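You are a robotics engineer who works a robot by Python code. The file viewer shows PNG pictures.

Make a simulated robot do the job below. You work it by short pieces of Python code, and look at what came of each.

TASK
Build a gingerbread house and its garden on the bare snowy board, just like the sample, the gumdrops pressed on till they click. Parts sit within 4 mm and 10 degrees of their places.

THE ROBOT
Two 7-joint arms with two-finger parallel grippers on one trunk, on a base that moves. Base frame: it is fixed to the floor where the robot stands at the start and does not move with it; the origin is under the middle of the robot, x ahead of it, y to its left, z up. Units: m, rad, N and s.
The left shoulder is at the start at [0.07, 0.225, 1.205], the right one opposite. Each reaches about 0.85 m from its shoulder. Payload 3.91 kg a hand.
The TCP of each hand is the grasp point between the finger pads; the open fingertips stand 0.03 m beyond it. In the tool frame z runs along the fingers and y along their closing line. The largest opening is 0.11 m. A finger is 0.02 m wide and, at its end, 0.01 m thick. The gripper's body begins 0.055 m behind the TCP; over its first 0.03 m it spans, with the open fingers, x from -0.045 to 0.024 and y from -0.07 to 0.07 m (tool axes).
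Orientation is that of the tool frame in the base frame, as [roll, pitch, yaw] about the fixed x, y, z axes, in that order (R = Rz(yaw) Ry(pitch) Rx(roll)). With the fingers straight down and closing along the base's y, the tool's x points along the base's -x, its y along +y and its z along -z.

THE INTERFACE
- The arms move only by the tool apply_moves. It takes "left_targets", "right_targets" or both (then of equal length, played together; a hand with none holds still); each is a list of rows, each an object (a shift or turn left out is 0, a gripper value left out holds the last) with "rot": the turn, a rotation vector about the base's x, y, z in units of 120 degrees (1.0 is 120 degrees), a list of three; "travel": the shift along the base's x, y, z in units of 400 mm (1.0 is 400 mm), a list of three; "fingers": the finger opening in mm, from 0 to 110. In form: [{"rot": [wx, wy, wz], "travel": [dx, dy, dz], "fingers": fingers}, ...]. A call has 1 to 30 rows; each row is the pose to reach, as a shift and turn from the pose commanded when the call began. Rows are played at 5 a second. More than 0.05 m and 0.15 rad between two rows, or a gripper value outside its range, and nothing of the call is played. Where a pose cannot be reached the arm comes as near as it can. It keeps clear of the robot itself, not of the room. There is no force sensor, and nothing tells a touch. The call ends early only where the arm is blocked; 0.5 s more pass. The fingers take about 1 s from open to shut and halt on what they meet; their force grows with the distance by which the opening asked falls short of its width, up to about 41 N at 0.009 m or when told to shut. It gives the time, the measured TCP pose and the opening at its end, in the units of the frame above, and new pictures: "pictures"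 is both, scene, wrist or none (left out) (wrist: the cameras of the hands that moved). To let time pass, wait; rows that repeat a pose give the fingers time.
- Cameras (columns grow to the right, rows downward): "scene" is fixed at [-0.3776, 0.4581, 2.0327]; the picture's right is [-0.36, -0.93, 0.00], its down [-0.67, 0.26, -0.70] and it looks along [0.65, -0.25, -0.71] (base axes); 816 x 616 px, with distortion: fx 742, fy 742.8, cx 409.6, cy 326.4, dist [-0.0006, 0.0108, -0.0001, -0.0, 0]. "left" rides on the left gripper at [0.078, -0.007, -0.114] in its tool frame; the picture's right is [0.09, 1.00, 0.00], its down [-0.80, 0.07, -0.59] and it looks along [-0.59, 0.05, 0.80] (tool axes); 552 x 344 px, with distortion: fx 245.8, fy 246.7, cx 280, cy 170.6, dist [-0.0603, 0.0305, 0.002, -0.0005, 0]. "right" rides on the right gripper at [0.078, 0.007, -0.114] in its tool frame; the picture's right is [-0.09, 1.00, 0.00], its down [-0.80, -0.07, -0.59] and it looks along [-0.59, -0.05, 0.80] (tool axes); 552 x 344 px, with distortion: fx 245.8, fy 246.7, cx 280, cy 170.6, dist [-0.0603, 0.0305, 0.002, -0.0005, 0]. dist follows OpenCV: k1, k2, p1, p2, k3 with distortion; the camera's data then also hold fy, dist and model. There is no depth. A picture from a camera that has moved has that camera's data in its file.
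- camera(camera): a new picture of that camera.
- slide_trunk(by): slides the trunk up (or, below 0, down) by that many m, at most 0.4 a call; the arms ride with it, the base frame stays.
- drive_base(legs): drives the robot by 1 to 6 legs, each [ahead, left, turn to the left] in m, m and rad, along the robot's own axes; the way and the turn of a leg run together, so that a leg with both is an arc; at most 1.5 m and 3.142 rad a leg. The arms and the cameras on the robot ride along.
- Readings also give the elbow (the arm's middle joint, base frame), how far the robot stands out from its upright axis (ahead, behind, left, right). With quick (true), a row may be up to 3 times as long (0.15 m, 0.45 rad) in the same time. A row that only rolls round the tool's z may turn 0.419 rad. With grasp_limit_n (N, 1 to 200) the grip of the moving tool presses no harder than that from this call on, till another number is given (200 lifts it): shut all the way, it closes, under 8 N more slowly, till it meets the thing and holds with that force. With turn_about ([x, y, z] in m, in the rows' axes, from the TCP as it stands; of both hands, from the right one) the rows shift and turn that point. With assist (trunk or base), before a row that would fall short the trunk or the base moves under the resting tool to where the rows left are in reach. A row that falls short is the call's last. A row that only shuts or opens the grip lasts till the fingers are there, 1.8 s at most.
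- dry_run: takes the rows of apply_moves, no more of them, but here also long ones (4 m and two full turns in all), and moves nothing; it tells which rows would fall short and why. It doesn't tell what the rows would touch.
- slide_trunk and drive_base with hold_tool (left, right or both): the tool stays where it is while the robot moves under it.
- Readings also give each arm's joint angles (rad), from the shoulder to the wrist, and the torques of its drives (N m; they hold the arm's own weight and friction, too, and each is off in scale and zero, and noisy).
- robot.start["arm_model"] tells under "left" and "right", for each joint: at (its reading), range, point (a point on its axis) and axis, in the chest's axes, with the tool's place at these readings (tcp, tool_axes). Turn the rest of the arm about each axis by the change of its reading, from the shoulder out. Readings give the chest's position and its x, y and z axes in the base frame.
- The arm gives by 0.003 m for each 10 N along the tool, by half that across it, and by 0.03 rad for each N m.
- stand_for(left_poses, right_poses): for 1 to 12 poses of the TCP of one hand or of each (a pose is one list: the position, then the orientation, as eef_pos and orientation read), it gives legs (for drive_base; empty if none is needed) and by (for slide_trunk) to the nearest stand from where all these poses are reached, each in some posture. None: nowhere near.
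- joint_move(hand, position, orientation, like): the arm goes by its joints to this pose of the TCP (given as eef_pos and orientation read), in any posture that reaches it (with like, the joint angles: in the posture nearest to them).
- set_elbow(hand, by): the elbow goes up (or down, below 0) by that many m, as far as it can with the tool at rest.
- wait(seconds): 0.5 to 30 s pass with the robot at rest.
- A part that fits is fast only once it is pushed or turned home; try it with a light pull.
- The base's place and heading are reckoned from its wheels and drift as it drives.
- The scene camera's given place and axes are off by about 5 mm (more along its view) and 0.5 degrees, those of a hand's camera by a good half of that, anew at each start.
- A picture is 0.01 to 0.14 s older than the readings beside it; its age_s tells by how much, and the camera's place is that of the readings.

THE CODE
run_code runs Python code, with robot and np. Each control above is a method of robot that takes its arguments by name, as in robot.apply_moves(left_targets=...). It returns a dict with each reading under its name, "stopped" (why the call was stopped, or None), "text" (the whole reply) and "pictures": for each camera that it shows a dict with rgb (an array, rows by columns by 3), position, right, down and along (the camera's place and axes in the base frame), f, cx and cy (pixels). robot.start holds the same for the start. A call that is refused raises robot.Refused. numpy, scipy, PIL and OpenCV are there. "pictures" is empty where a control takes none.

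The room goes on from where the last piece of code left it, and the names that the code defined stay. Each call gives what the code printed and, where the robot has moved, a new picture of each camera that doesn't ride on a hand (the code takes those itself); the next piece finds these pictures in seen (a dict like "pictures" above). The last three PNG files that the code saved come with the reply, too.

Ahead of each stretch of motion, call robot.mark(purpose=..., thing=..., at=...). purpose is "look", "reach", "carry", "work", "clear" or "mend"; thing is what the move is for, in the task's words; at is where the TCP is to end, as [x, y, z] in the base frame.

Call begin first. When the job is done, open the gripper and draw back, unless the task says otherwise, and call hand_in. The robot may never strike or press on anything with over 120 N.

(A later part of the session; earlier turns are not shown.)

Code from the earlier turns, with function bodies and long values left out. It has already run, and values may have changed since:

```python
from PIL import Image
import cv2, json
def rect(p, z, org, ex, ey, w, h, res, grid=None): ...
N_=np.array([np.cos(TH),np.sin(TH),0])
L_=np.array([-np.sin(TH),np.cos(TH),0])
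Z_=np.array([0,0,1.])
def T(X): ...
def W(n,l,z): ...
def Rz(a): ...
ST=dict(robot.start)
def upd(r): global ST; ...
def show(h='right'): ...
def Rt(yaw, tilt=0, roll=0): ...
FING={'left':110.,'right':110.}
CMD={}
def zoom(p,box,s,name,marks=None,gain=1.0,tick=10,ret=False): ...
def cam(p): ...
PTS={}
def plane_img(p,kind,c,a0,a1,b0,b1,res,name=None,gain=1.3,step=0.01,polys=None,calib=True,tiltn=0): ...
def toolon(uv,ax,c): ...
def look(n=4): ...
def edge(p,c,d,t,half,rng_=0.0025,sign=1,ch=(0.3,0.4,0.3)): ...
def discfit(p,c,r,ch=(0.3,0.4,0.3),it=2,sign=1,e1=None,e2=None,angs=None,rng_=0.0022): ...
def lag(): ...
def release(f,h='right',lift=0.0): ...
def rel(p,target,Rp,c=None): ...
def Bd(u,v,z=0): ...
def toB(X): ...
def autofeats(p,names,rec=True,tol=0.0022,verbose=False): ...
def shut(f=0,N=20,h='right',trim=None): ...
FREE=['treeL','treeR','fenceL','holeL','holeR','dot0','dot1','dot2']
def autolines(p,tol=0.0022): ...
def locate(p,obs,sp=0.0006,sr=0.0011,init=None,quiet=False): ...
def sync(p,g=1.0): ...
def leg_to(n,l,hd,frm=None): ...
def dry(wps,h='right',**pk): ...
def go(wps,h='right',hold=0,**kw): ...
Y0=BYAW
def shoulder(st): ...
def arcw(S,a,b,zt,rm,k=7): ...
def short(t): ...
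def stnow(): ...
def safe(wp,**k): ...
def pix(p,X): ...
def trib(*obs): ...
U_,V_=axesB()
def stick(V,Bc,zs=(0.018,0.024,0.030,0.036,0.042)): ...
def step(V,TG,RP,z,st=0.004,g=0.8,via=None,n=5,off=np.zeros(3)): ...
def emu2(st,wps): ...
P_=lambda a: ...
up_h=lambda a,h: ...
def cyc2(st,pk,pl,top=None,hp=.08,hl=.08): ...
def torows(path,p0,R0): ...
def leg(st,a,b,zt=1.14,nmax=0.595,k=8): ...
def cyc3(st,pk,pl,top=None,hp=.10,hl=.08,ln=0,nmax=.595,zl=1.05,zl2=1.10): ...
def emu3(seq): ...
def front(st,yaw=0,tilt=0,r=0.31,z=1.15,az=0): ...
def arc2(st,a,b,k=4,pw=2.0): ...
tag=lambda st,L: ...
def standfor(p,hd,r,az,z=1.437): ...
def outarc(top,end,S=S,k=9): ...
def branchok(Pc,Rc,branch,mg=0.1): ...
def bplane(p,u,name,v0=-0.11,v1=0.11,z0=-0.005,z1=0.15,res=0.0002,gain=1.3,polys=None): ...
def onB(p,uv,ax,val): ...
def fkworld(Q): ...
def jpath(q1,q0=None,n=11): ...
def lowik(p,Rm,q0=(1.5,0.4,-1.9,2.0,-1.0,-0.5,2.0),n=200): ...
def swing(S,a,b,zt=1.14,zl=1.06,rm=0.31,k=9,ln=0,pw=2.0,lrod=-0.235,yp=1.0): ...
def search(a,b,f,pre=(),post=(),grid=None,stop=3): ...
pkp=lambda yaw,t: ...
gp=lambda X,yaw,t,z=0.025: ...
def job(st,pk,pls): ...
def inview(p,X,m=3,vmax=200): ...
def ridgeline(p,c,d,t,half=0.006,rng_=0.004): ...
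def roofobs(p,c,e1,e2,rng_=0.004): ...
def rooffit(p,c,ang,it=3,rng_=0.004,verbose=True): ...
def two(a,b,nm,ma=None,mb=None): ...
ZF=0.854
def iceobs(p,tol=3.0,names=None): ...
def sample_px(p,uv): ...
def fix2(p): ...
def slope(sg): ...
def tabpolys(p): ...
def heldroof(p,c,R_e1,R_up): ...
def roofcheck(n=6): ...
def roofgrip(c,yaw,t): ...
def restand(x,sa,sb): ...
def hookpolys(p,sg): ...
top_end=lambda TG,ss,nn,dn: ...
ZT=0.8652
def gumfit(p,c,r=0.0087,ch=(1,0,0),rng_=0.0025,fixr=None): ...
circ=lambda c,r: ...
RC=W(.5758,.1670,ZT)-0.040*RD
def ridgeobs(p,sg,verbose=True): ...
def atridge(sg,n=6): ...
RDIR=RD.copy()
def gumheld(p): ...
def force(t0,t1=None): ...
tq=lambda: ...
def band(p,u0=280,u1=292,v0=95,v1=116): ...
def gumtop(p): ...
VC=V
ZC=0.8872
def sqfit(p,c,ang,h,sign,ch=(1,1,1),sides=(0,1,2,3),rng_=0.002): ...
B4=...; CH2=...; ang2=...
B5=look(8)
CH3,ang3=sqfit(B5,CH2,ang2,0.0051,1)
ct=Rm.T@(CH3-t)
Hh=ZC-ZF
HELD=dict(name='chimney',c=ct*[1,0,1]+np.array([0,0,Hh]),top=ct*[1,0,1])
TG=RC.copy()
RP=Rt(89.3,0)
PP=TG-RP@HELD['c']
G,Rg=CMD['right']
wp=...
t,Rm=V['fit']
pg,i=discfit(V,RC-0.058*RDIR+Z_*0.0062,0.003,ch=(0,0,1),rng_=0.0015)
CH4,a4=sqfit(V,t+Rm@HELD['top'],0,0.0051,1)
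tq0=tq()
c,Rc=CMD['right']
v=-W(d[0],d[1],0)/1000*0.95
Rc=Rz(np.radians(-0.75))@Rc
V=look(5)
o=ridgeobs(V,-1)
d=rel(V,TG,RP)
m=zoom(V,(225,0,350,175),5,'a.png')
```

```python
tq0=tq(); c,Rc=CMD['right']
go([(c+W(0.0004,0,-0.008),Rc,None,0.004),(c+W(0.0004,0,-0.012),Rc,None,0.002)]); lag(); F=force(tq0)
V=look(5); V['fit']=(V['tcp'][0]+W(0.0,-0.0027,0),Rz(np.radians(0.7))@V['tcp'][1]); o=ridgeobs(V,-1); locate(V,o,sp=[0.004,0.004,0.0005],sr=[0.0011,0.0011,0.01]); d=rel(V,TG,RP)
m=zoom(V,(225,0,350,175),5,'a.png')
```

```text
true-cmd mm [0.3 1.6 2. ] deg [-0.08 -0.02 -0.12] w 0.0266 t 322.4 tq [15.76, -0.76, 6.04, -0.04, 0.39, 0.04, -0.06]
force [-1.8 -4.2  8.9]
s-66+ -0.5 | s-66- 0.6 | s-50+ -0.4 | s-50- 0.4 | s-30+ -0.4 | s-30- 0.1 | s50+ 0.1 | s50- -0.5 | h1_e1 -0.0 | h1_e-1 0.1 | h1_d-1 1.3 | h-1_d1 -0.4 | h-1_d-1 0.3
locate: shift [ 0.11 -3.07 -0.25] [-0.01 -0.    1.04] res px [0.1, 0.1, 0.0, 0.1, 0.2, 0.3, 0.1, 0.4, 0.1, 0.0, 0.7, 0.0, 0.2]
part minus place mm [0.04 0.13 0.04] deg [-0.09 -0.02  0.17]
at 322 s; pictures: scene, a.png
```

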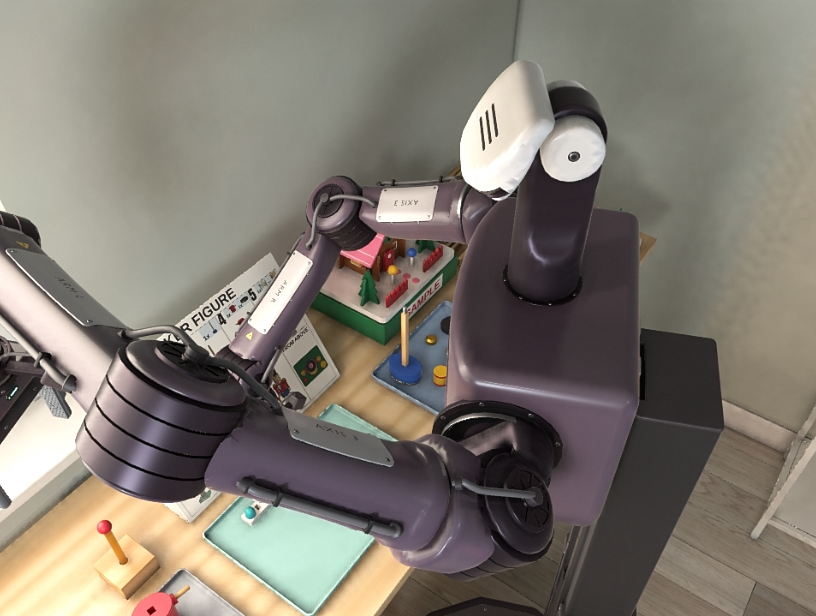

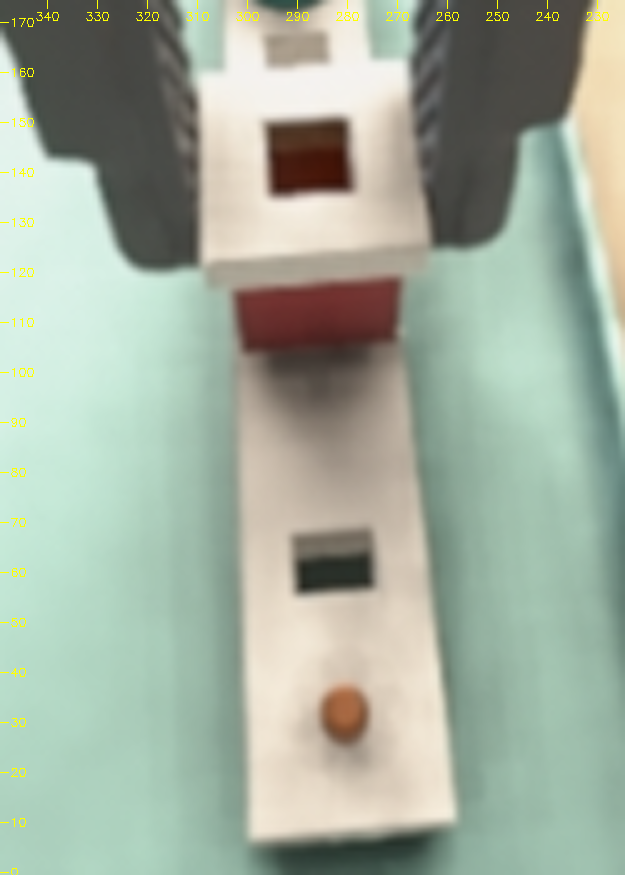

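```python
t,Rm=V['fit']; t0,R0=V['tcp']; A_=R0@Rm.T; RC=t0+A_@(RC-t); RC[2]=ZT; RDIR=A_@RDIR; RDIR[2]=0; RDIR/=np.linalg.norm(RDIR); RE=np.cross(RDIR,Z_); print(T(RC),T(RDIR))
c,Rc=CMD['right']; c=c+Z_*0.0015
robot.mark(purpose='clear',thing='chimney',at=(c+Z_*0.03).tolist())
CMD0=CMD['right']; upd(robot.apply_moves(right_targets=torows([(c,Rc,0),(c,Rc,38)],*CMD0))); CMD['right']=(c,Rc); FING['right']=38; print(ST['right_width'])
g1=W(.387,.0585,ZF); RG1=Rt(178.5,0); G=g1+Z_*0.033
wp=[(c+Z_*0.018,Rc,38,0.015),(c+W(-0.04,-0.015,0.035),Rt(105),34),(G+Z_*0.05,RG1,28),(G+Z_*0.028,RG1,28,0.015)]
print(short(dry(wp+[(G,RG1,28)])[1]))
if safe(wp):
    robot.mark(purpose='reach',thing='gumdrop',at=G.tolist())
    go(wp); lag(); show(); B6=look(8); m=zoom(B6,(200,40,380,200),5,'a.png')
    plane_img(B6,'z',ZF,0.09,0.02,0.355,0.415,0.00008,'b.png',gain=1.2,step=0.005)
    gc,gr=gumfit(B6,g1,rng_=0.004)
```

```text
[0.5752 0.1301 0.8652] [0.0303 0.9995 0.    ]
0.0377
OK
true-cmd mm [-0.3  1.7 -0.6] deg [-0.06  0.21 -0.14] w 0.0285 t 327.0 tq [11.95, -0.49, 5.11, 2.64, 0.11, -0.03, -0.06]
right t=327.0 nlz [0.3865 0.0593 0.9139] rpy [  0.09  -0.23 178.39] w 0.0285 q [ 1.25  0.34 -2.23  1.88 -0.9  -0.5   0.29] trunk 1.4367
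gum [0.3864 0.0602 0.854 ] r 10.73 [1.8, -0.2, -1.3, -0.9, -0.4, 0.1, 0.5, 0.5, 0.5, 0.4, 0.1, -0.5, -0.6]
at 327 s; pictures: scene, a.png, b.png
```

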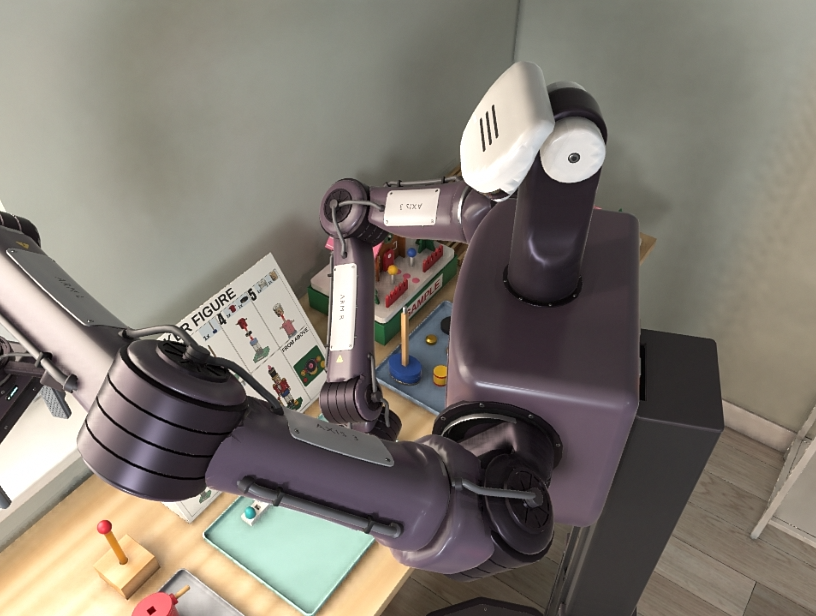

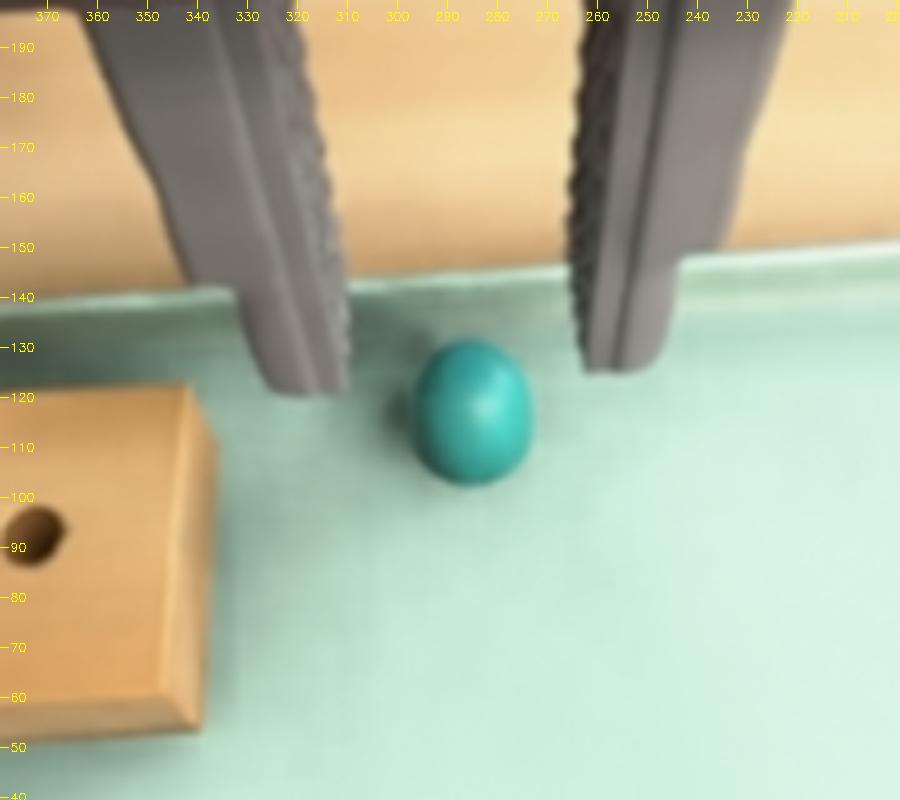

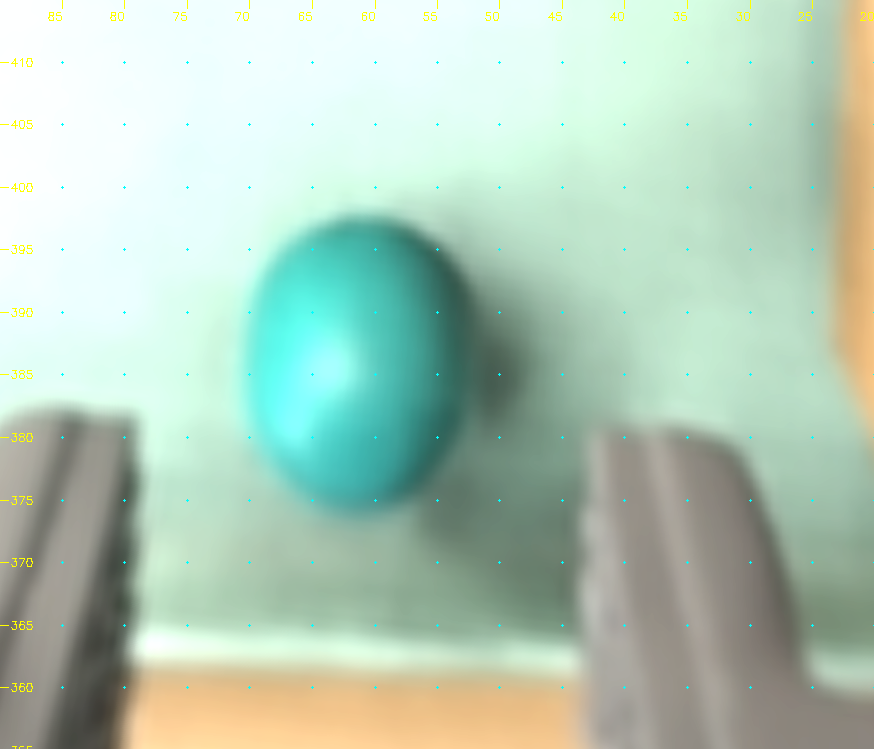

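```python
g1=W(.3894,.0611,ZF); G=g1+Z_*0.033; B6['fit']=B6['tcp']; sync(B6,0.7)
go([(G+Z_*0.018,RG1,28,0.008),(G,RG1,26,0.008)]); lag(); shut(0,35); B7=look(6); t,Rm=B7['tcp']
cg=Rm.T@(g1-t); print(cg)
HELD=dict(name='gumdrop',c=np.array([cg[0],0,cg[2]]))
B7['fit']=B7['tcp']; gumheld(B7); i1=zoom(B7,(255,105,320,170),8,None,gain=1.3,ret=True)
TG=RC-0.058*RDIR; RP=Rt(88.3,0); PP=TG-RP@HELD['c']; sync(B7,0.7); G,Rg=CMD['right']
wp=[(G+Z_*0.014,Rg,None,0.012),(G+Z_*0.04+N_*0.02,Rt(170),None,0.025),(PP+Z_*0.03-RE*0.02,RP,None),(PP+Z_*0.02,RP,None,0.012),(PP+Z_*0.0125,RP,None,0.006)]
print([np.round(T(w[0]),4).tolist() for w in wp]); assert abs(PP[2]-0.8985)<0.003
if 0.016<ST['right_width']<0.018 and safe(wp):
    robot.mark(purpose='carry',thing='gumdrop',at=PP.tolist())
    go(wp); lag(); V=atridge(-1); d=rel(V,TG,RP); x,y=gumheld(V); i2=zoom(V,(255,105,320,170),8,None,gain=1.3,ret=True)
    Image.fromarray(np.hstack([i1,i2])).save('b.png'); m=zoom(V,(225,60,350,175),8,'a.png')
```

```text
true-cmd mm [ 0.4 -0.5  0.8] deg [-0.01  0.14 -0.15] w 0.0265 t 328.6 tq [12.35, 0.06, 5.54, 3.47, 0.07, -0.04, -0.03]
shut: w 0.017
[-0.0004 -0.0015  0.0336]
foot: free r [-0.07  0.18  0.51] fixed r [0.54 0.18]
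[[0.3897, 0.0601, 0.9014], [0.4097, 0.0601, 0.9274], [0.5534, 0.0724, 0.9288], [0.5734, 0.0717, 0.9188], [0.5734, 0.0717, 0.9113]]
true-cmd mm [0.  1.4 0.7] deg [-0.06 -0.24  0.22] w 0.017 t 334.2 tq [15.61, 0.83, 6.74, 1.53, 0.16, 0.09, -0.07]
s-66+ 0.5 | s-30+ -0.5 | s-30- -1.7 | end-1 0.2
locate: shift [-0.52  0.09  0.2 ] [ 0.  0. -0.] res px [0.0, 1.3, 1.5, 0.0]
locate: shift [-0.52  0.09  0.21] [0. 0. 0.] res px [0.0, 1.4, 1.7, 0.0]
part minus place mm [-0.38  1.41 13.4 ] deg [-0.06 -0.24  0.22]
foot: free r [ 1.55  0.11 -0.59] fixed r [0.85 0.11]
at 334 s; pictures: scene, b.png, a.png
```

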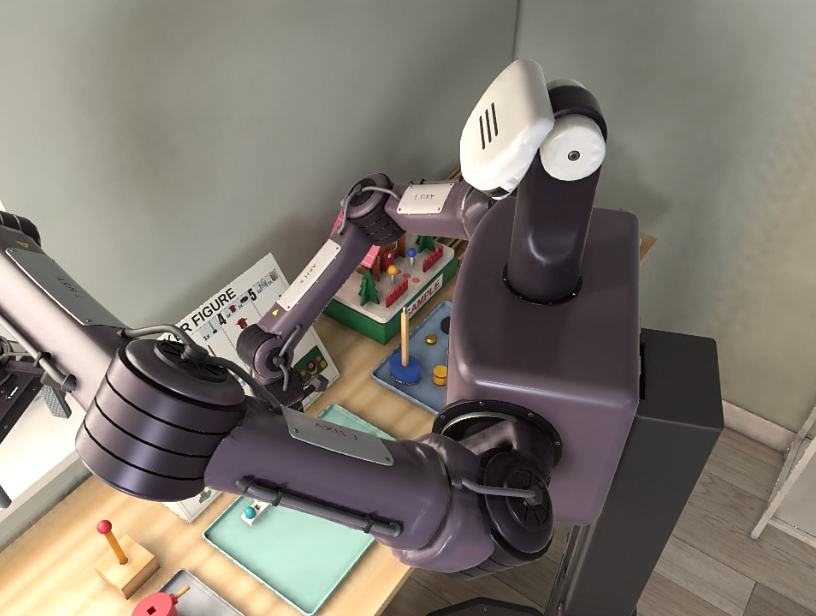

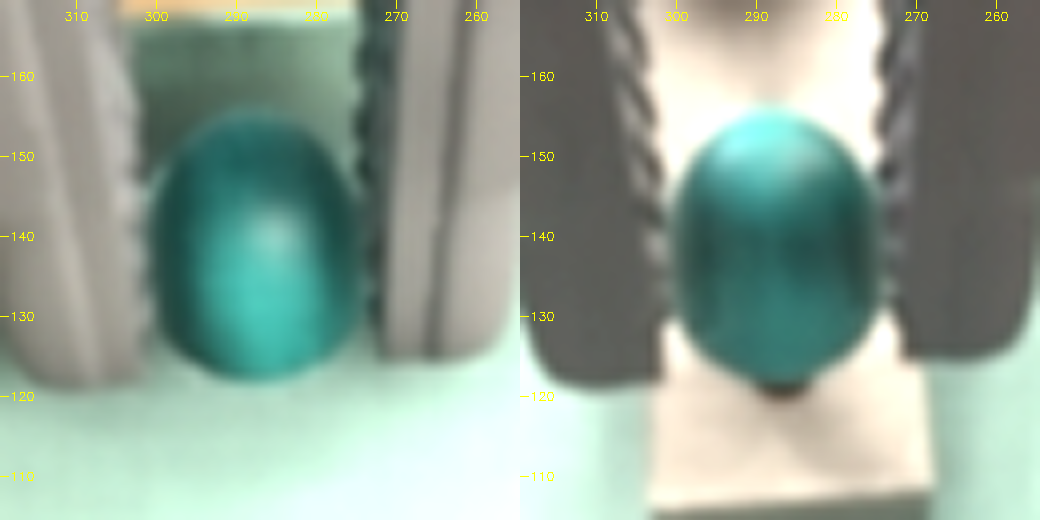

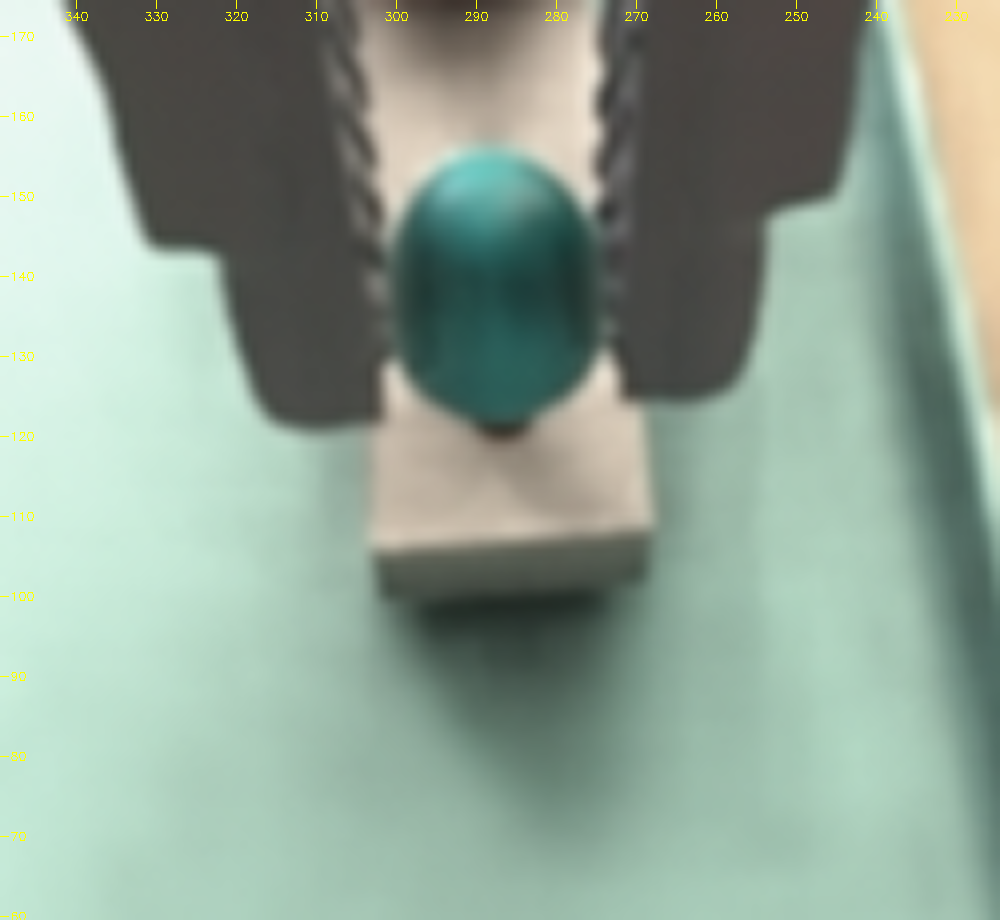

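```python
t,Rm=V['tcp']; V['fit']=V['tcp']
cl=RC-0.066*RDIR; ea=edge(V,cl+0.012*RE,RE,RDIR,0.003,0.002,-1,(1,0,0)); eb=edge(V,cl-0.012*RE,-RE,RDIR,0.003,0.002,-1,(1,-1,0)); eb2=edge(V,cl-0.012*RE,-RE,RDIR,0.003,0.002,-1,(1,0,0)); ea2=edge(V,cl+0.012*RE,RE,RDIR,0.003,0.002,-1,(1,-1,0))
ee=edge(V,RC-0.070*RDIR,-RDIR,RE,0.006,0.002,-1,(1,0,0)); print(np.round(np.array([ea,ea2,eb,eb2,ee])*1000,2))
off=RE*((ea+ea2)-(eb+eb2))/4-RDIR*ee; V['fit']=(t-off,Rm); HELD['c'][0]=-0.0008; d=rel(V,TG,RP)
tq0=tq(); c,Rc=CMD['right']; v=-W(d[0],d[1],0)/1000*0.95
go([(c+v-Z_*(d[2]-9.5)/1000,Rc,None,0.002),(c+v-Z_*(d[2]-4.0)/1000,Rc,None,0.002)]); lag(); force(tq0); V=look(6); V['fit']=(V['tcp'][0]-off,V['tcp'][1]); d=rel(V,TG,RP); m=zoom(V,(225,60,350,175),6,'a.png')
```

```text
[ 0.52  0.6  -0.28 -0.61  0.16]
part minus place mm [-0.34  1.93 13.19] deg [-0.06 -0.24  0.22]
true-cmd mm [-0.3  0.2 -0.3] deg [-0.1  -0.25  0.19] w 0.017 t 335.8 tq [16.57, 0.79, 6.79, 1.9, -0.07, 0.08, -0.08]
force [ 0.7  0.9 -3.5]
part minus place mm [-0.33 -1.07  2.99] deg [-0.1  -0.25  0.19]
at 336 s; pictures: scene, a.png
```

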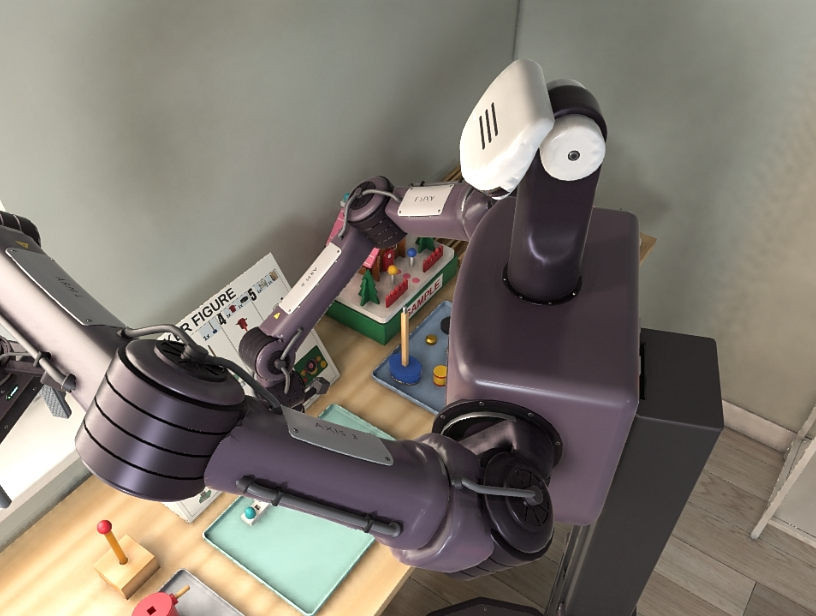

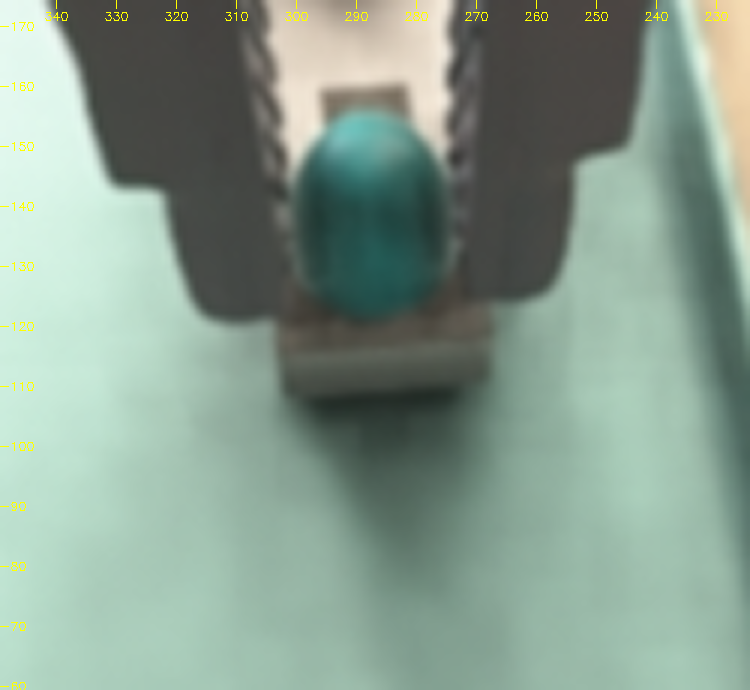

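```python
tq0=tq(); c,Rc=CMD['right']
robot.mark(purpose='work',thing='gumdrop',at=PP.tolist())
go([(c+W(-0.0004,0.0003,-0.0108),Rc,None,0.002)]); lag(); force(tq0); VD=look(6); VD['fit']=(VD['tcp'][0]-off,VD['tcp'][1]); d=rel(VD,TG,RP)
up0=(VD['tcp'][0]-CMD['right'][0])[2]; c,Rc=CMD['right']
go([(c+W(0.0004,0,up0),Rc,None,0.004),(c+W(0.0004,0,up0+0.004),Rc,None,0.002)]); lag(); force(tq0); V=look(6); V['fit']=(V['tcp'][0]-off,V['tcp'][1]); d=rel(V,TG,RP)
i1=zoom(VD,(245,85,330,200),6,None,gain=1.3,ret=True); i2=zoom(V,(245,85,330,200),6,None,gain=1.3,ret=True); Image.fromarray(np.hstack([i1,i2])).save('a.png')
```

```text
true-cmd mm [0.  0.2 5.8] deg [-0.03 -0.3   0.16] w 0.0175 t 337.7 tq [11.07, 0.13, 3.65, 0.3, 0.75, -0.3, -0.03]
force [-2.  -3.9 19.8]
part minus place mm [-0.37 -0.79 -1.68] deg [-0.03 -0.3   0.16]
true-cmd mm [-0.6  0.6 -0.8] deg [-0.15 -0.29  0.24] w 0.0174 t 338.9 tq [16.96, 1.01, 7.08, 1.87, -0.06, 0.02, 0.02]
force [-0.2  0.3 -1.2]
part minus place mm [-0.59 -0.38  1.47] deg [-0.15 -0.29  0.24]
at 339 s; pictures: scene, a.png
```

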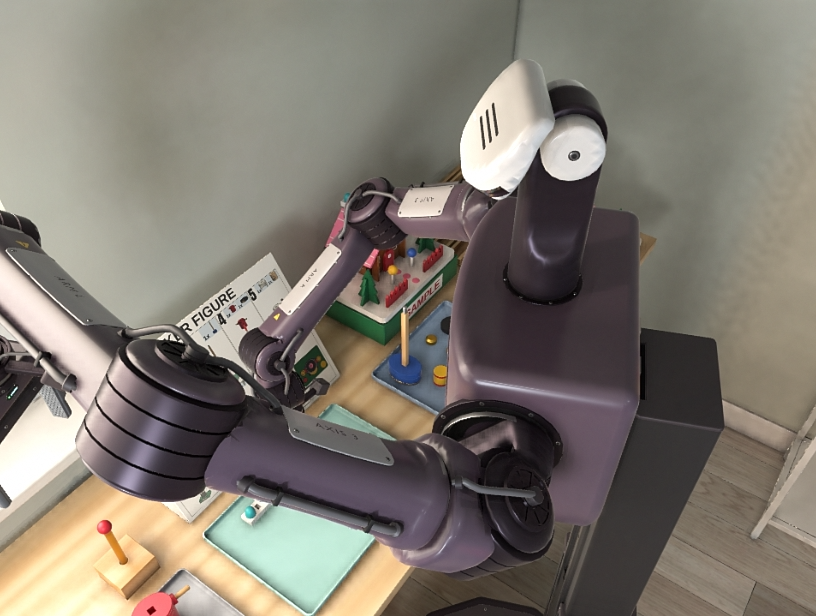

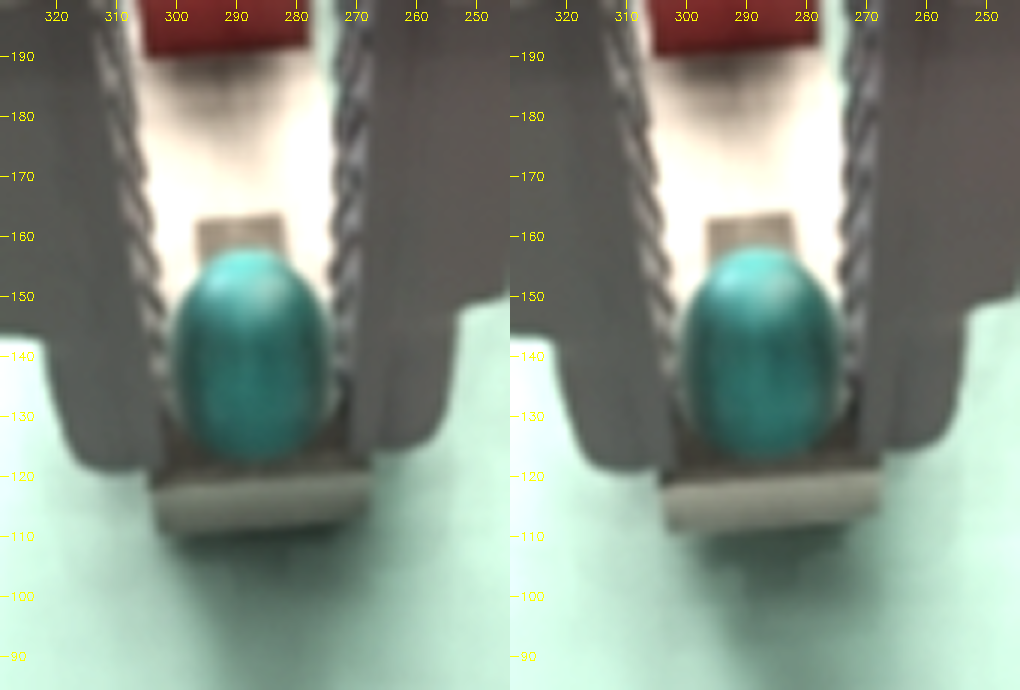

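```python
c,Rc=CMD['right']
go([(c-Z_*0.003,Rc,None,0.002)]); lag(); c=CMD['right'][0]
robot.mark(purpose='clear',thing='gumdrop',at=(c+Z_*0.003).tolist()); release(36)
RC=RC+off*0-W(0.0005,0.0005,0)
RR_=Rt(88.3,0); G=RC-0.029*RDIR+Z_*0.0247
wp=[(c+Z_*0.003+RDIR*0.006,RR_,36,0.008),(G+Z_*0.008,RR_,36,0.012),(G,RR_,36,0.005)]
print([np.round(T(w[0]),4).tolist() for w in wp])
if safe(wp):
    robot.mark(purpose='reach',thing='ridge',at=G.tolist())
    go(wp); lag(); B8=look(8); m=zoom(B8,(225,20,350,200),5,'a.png',gain=1.1)
    B8['fit']=B8['tcp']; o=ridgeobs(B8,-1)
```

```text
true-cmd mm [-0.2  0.3  0.1] deg [-0.09 -0.28  0.24] w 0.0174 t 339.7 tq [15.64, 0.24, 6.3, 1.58, 0.15, 0.09, -0.07]
[[0.5739, 0.0762, 0.9011], [0.5738, 0.1006, 0.8979], [0.5738, 0.1006, 0.8899]]
true-cmd mm [-0.2  0.   0.5] deg [-0.19 -0.12  0.2 ] w 0.0366 t 342.1 tq [16.42, 0.06, 6.09, 1.69, 0.12, -0.15, -0.01]
s-30+ 0.6 | s-30- -1.0 | h-1_e1 -1.0 | h-1_d1 -0.0 | h-1_e-1 0.7
at 342 s; pictures: scene, a.png
```

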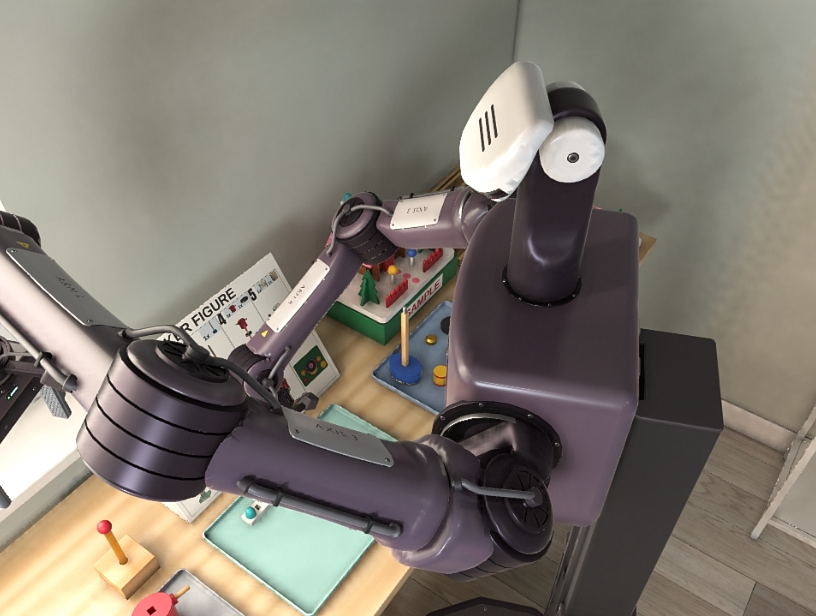

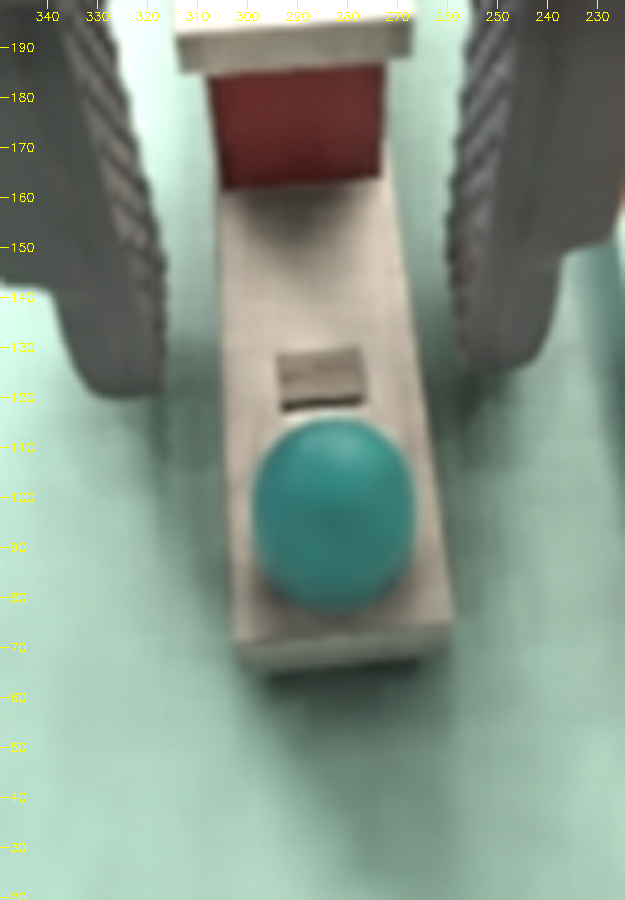

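```python
shut(0,35,trim=RE*0.0006); lag(); B9=look(10); m=zoom(B9,(245,55,330,200),7,'a.png',gain=1.1)
t,Rm=B9['tcp']; zt=(Rm.T@(RC-t))[2]; print('top at tool z',zt,(t[2]-ZT))
def toolimg(p,z,x0,x1,y0,y1,res,name,gain=1.2):
    t,Rm=p.get('fit',p['tcp']); im=rect(cam(p),0,t+Rm@np.array([(x0+x1)/2,(y0+y1)/2,z]),-Rm[:,1],-Rm[:,0],y1-y0,x1-x0,res); im=np.clip(im*gain,0,255).astype(np.uint8).copy()
    for x in np.arange(np.ceil(x0*200),x1*200)/200:
        cv2.putText(im,'%d'%round(x*1000),(2,int((x-x0)/res)+4),0,0.38,(255,255,0),1)
        for y in np.arange(np.ceil(y0*200),y1*200)/200: cv2.circle(im,(int(round((y1-y)/res)),int(round((x-x0)/res))),1,(0,255,255),-1)
    for y in np.arange(np.ceil(y0*200),y1*200)/200: cv2.putText(im,'%d'%round(y*1000),(int((y1-y)/res)-8,12),0,0.38,(255,255,0),1)
    Image.fromarray(im).save(name)
toolimg(B9,t[2]-ZT,-0.022,0.05,-0.02,0.02,0.00007,'b.png')
```

```text
shut: w 0.0233
true-cmd mm [ 0.5  1.3 -0.1] deg [-0.22 -0.06  0.24] w 0.0233 t 343.2 tq [17.17, -0.43, 6.65, 1.13, -0.08, 0.05, 0.02]
top at tool z 0.0245230406248445 0.024629476910468462
at 343 s; pictures: scene, a.png, b.png
```

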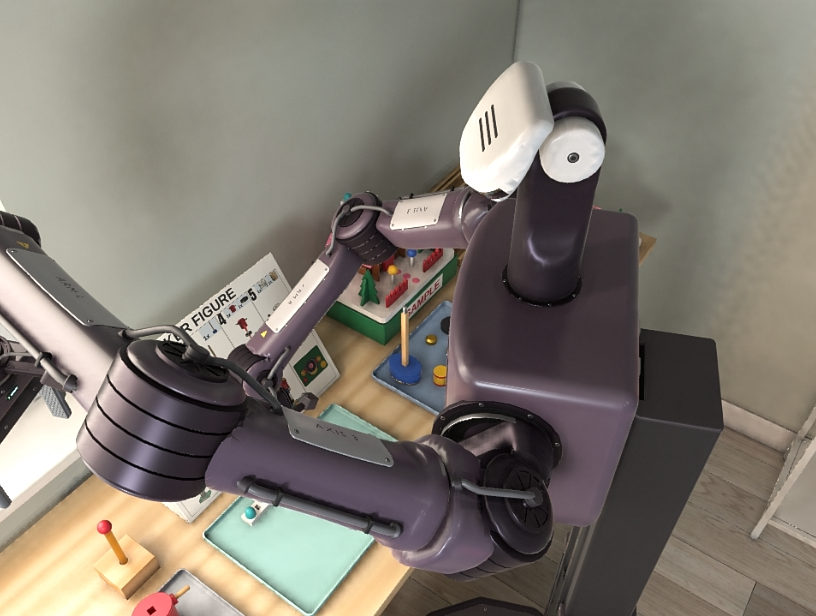

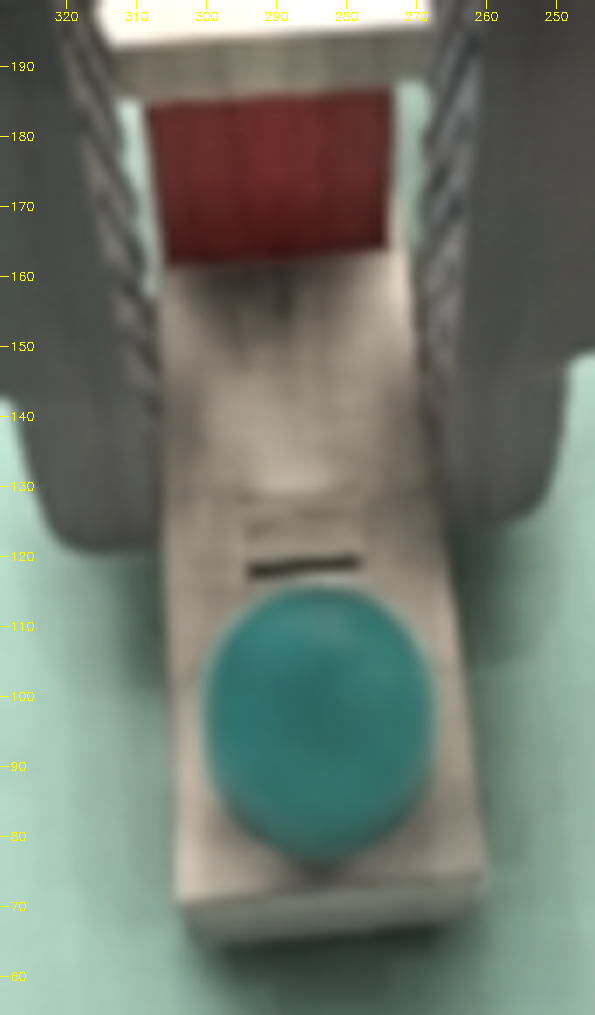

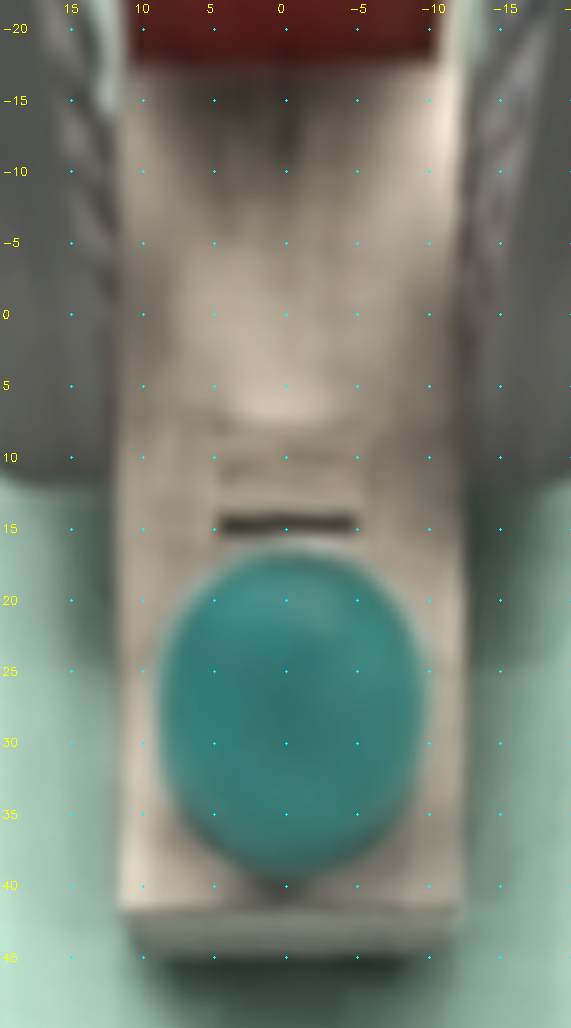

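```python
HELD=dict(name='ridge',c=np.array([-0.0285,-0.00035,0.0358]))
RP=Rt(Y0+0.9,0); TG=Bd(0,-0.0005,0.127); PP=TG-RP@HELD['c']; print(toB(PP))
st=stnow(); S=shoulder(st); G,Rg=CMD['right']; a=(G+W(-0.02,-0.01,0.12),88,0); e=(PP+Z_*0.095,Y0+0.9,0)
for s2 in [(.15,-.13,16,1.437),(.15,-.17,16,1.437),(.14,-.15,21,1.437)]:
    e0=restand(e,s2,st)
    for zl in (1.125,):
        seq=tag(st,[P_(a)]+swing(S,a,e0,zl=zl,zt=1.13,ln=0,k=9,rm=.31))+tag(s2,[P_(e),(PP+Z_*0.02,RP),(PP-Z_*0.005,RP)])
        print(s2,np.round(T(e0[0]),3),len(seq),short(emu3(seq)))
```

```text
[-0.0285 -0.0006  0.1628]
(0.15, -0.13, 16, 1.437) [ 0.416 -0.599  1.123] 13 OK
(0.15, -0.17, 16, 1.437) [ 0.412 -0.559  1.123] 13 OK
(0.14, -0.15, 21, 1.437) [ 0.369 -0.603  1.123] 13 OK
at 343 s; pictures: scene
```

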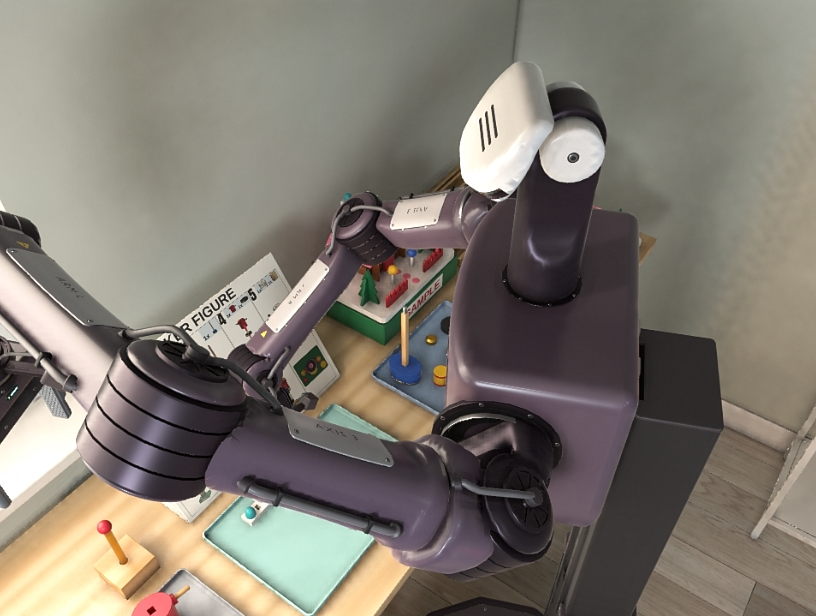

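```python
s2=(.15,-.14,16,1.437); e0=restand(e,s2,st)
pre=[(G+Z_*0.015,Rg,None,0.01),(a[0],Rt(a[1],a[2]),None,0.035)]
grid=[dict(zl=1.125,ln=ln,rm=rm,zt=1.135) for ln in (0,4) for rm in (0.31,0.32)]
good=search(a,e0,None,pre=pre,grid=grid,stop=1)
wp=good[0][1]
for w in wp: print(np.round(T(w[0]),3),'far end',np.round(T(w[0]+w[1]@np.array([-0.0985,0,0.036])),3))
robot.mark(purpose='carry',thing='ridge with chimney and gumdrops',at=PP.tolist())
go(wp); lag(); show(); p=look(3)
ref=B9['rgb'][70:195,270:305].astype(float); cur=p['rgb'][70:195,270:305].astype(float); print('same',np.corrcoef((ref[...,1]-ref[...,0]).ravel(),(cur[...,1]-cur[...,0]).ravel())[0,1],ST['right_width'])
upd(robot.drive_base(legs=[leg_to(*s2[:3])])); print(np.round(stnow(),3))
V=look(8); CMD['right']=V['tcp']; show(); m=zoom(V,(150,0,420,205),4,'a.png',gain=1.2)
```

```text
{'zl': 1.125, 'ln': 0, 'rm': 0.31, 'zt': 1.135} 23 OK
[0.574 0.101 0.905] far end [0.577 0.199 0.869]
[0.554 0.091 1.01 ] far end [0.558 0.189 0.974]
[0.565 0.015 1.047] far end [0.583 0.112 1.011]
[ 0.569 -0.053  1.08 ] far end [0.6   0.04  1.044]
[ 0.57  -0.114  1.11 ] far end [ 0.615 -0.027  1.074]
[ 0.569 -0.174  1.135] far end [ 0.627 -0.094  1.099]
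[ 0.566 -0.234  1.135] far end [ 0.634 -0.163  1.099]
[ 0.557 -0.297  1.135] far end [ 0.635 -0.237  1.099]
[ 0.541 -0.365  1.13 ] far end [ 0.626 -0.317  1.094]
[ 0.514 -0.437  1.125] far end [ 0.606 -0.402  1.089]
[ 0.473 -0.513  1.124] far end [ 0.569 -0.491  1.088]
[ 0.415 -0.589  1.123] far end [ 0.513 -0.582  1.087]
true-cmd mm [-0.8 -0.5 -1.3] deg [-0.32 -0.08  0.15] w 0.0233 t 348.3 tq [-4.76, 7.95, 7.28, -2.69, -0.01, -0.1, -0.02]
right t=348.3 nlz [ 0.4141 -0.5892  1.1211] rpy [-0.26 -0.11  4.27] w 0.0233 q [ 1.14  2.26 -1.74  1.53 -1.07  0.29  1.18] trunk 1.437
same 0.9410030673510915 0.0233
[ 0.151 -0.138 16.209  1.439]
right t=350.6 nlz [ 0.3971 -0.791   1.119 ] rpy [-0.03  0.34 -0.49] w 0.0233 q [ 1.13  2.26 -1.74  1.52 -1.07  0.3   1.18] trunk 1.4387
at 351 s; pictures: scene, a.png
```

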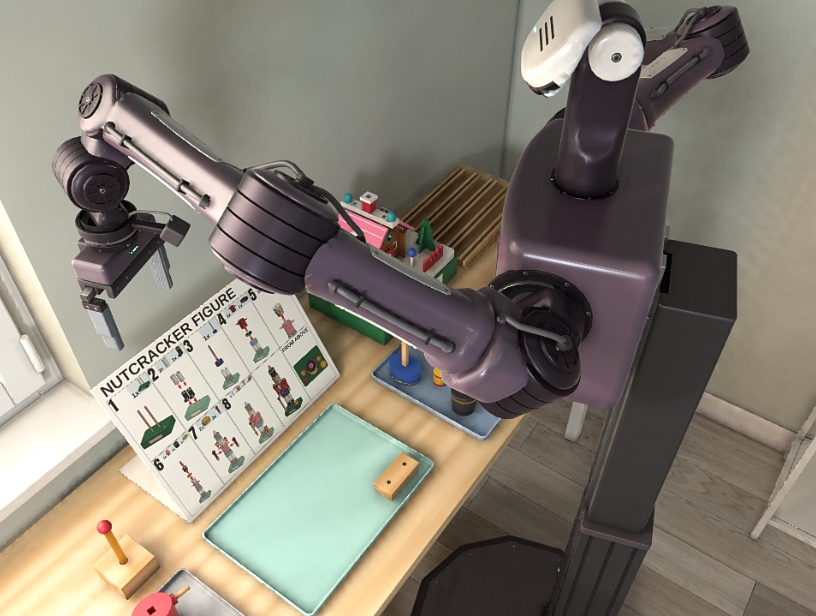

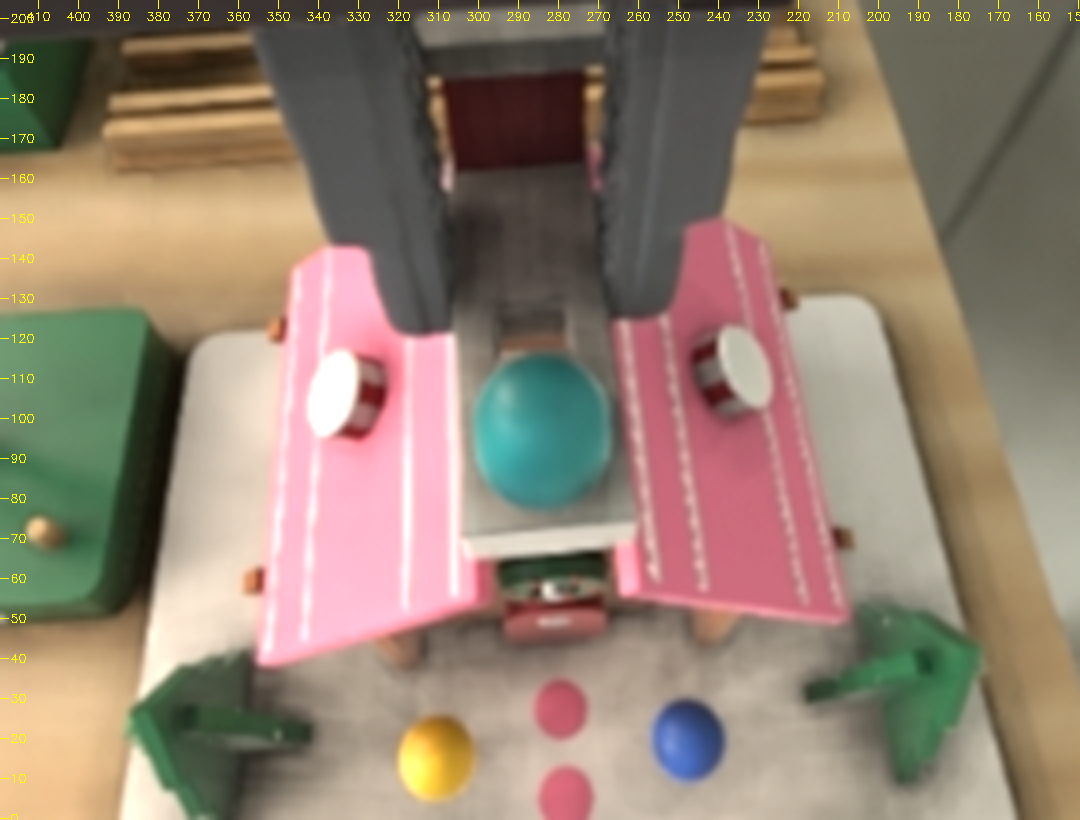

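```python
print(pix(V,PTS['dot0']),m(561,709))
o=[(PTS['dot0'],np.array(m(561,709)),0.7),(PTS['dot1'],np.array(m(566,797)),1.0)]
locate(V,o,sp=[0.01,0.01,0.0006],sr=[0.0011,0.0011,0.004])
for k in range(2):
    o=autofeats(V,FREE,rec=False)+autolines(V); locate(V,o,sp=[0.01,0.01,0.0006],sr=[0.0011,0.0011,0.02])
d=rel(V,TG,RP)
def hookimg(p,name):
    ims=[]
    for u in (0.040,-0.040):
        row=[]
        for sg in (1,-1):
            im=rect(cam(p),0,Bd(u,sg*0.088,0.0625),-V_,U_,0.024,0.02,0.00005); im=np.clip(im*1.3,0,255).astype(np.uint8).copy()
            for a in (-6,-3,0,3,6):
                for b in (-8,-4,0,4,8): cv2.circle(im,(240+b*20,200+a*20),2,(0,255,255),-1)
            row.append(im)
        ims.append(np.hstack(row))
    Image.fromarray(np.vstack(ims)).save(name)
hookimg(V,'a.png')
for sg in (1,-1):
    n_,s_,T_=slope(sg); oo=roofobs(V,T_+n_*0.0012,U_,s_,0.004); print(sg,[(int(a*1000),int(b*1000),round(float(r)*1000,1)) for a,b,_,r in oo])
```

```text
[281.9438  23.4041] (279.125, 27.125)
locate: shift [-4.05  4.04  0.  ] [ 0.  0. -0.] res px [0.1, 0.2]
dot0[-0.0, 0.1] x:dot1
R3 -0.3 L3 0.9 R4 -0.3 L4 0.7 K0 0.4 K4 -0.7 locate: shift [-3.93  3.75 -0.2 ] [-0.    0.   -0.27] res px [0.1, 0.0, 0.2, 0.1, 0.0, 0.1, 0.1]
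dot0[0.1, -0.0] x:dot1
R3 0.0 L3 0.3 R4 0.2 L4 0.0 K0 -0.1 K4 -0.1 locate: shift [-3.93  3.75 -0.19] [-0.    0.   -0.26] res px [0.1, 0.0, 0.2, 0.1, 0.0, 0.1, 0.1]
part minus place mm [-3.29  3.55 91.6 ] deg [0.03 0.32 0.08]
1 [(-48, -40, -1.4), (-28, -40, -1.7), (-48, -22, -1.4), (-28, -22, -1.8), (28, -22, -2.1), (48, -22, -2.0), (-48, 22, -1.7), (-28, 22, -1.8), (62, -32, 0.0), (-62, -32, -2.6), (-62, -11, -2.0), (-62, 11, -2.2), (-62, 32, -2.4)]
-1 [(-48, -40, 0.9), (-28, -40, 1.6), (-48, -22, 0.9), (-28, -22, 1.0), (28, -22, 1.0), (48, -22, 1.7), (-48, 22, 0.9), (-28, 22, 1.1), (-48, 40, 1.2), (-28, 40, 1.2), (-62, -32, -3.0), (-62, -11, -3.0), (-62, 11, -3.1), (-62, 32, -3.1)]
at 351 s; pictures: a.png
```

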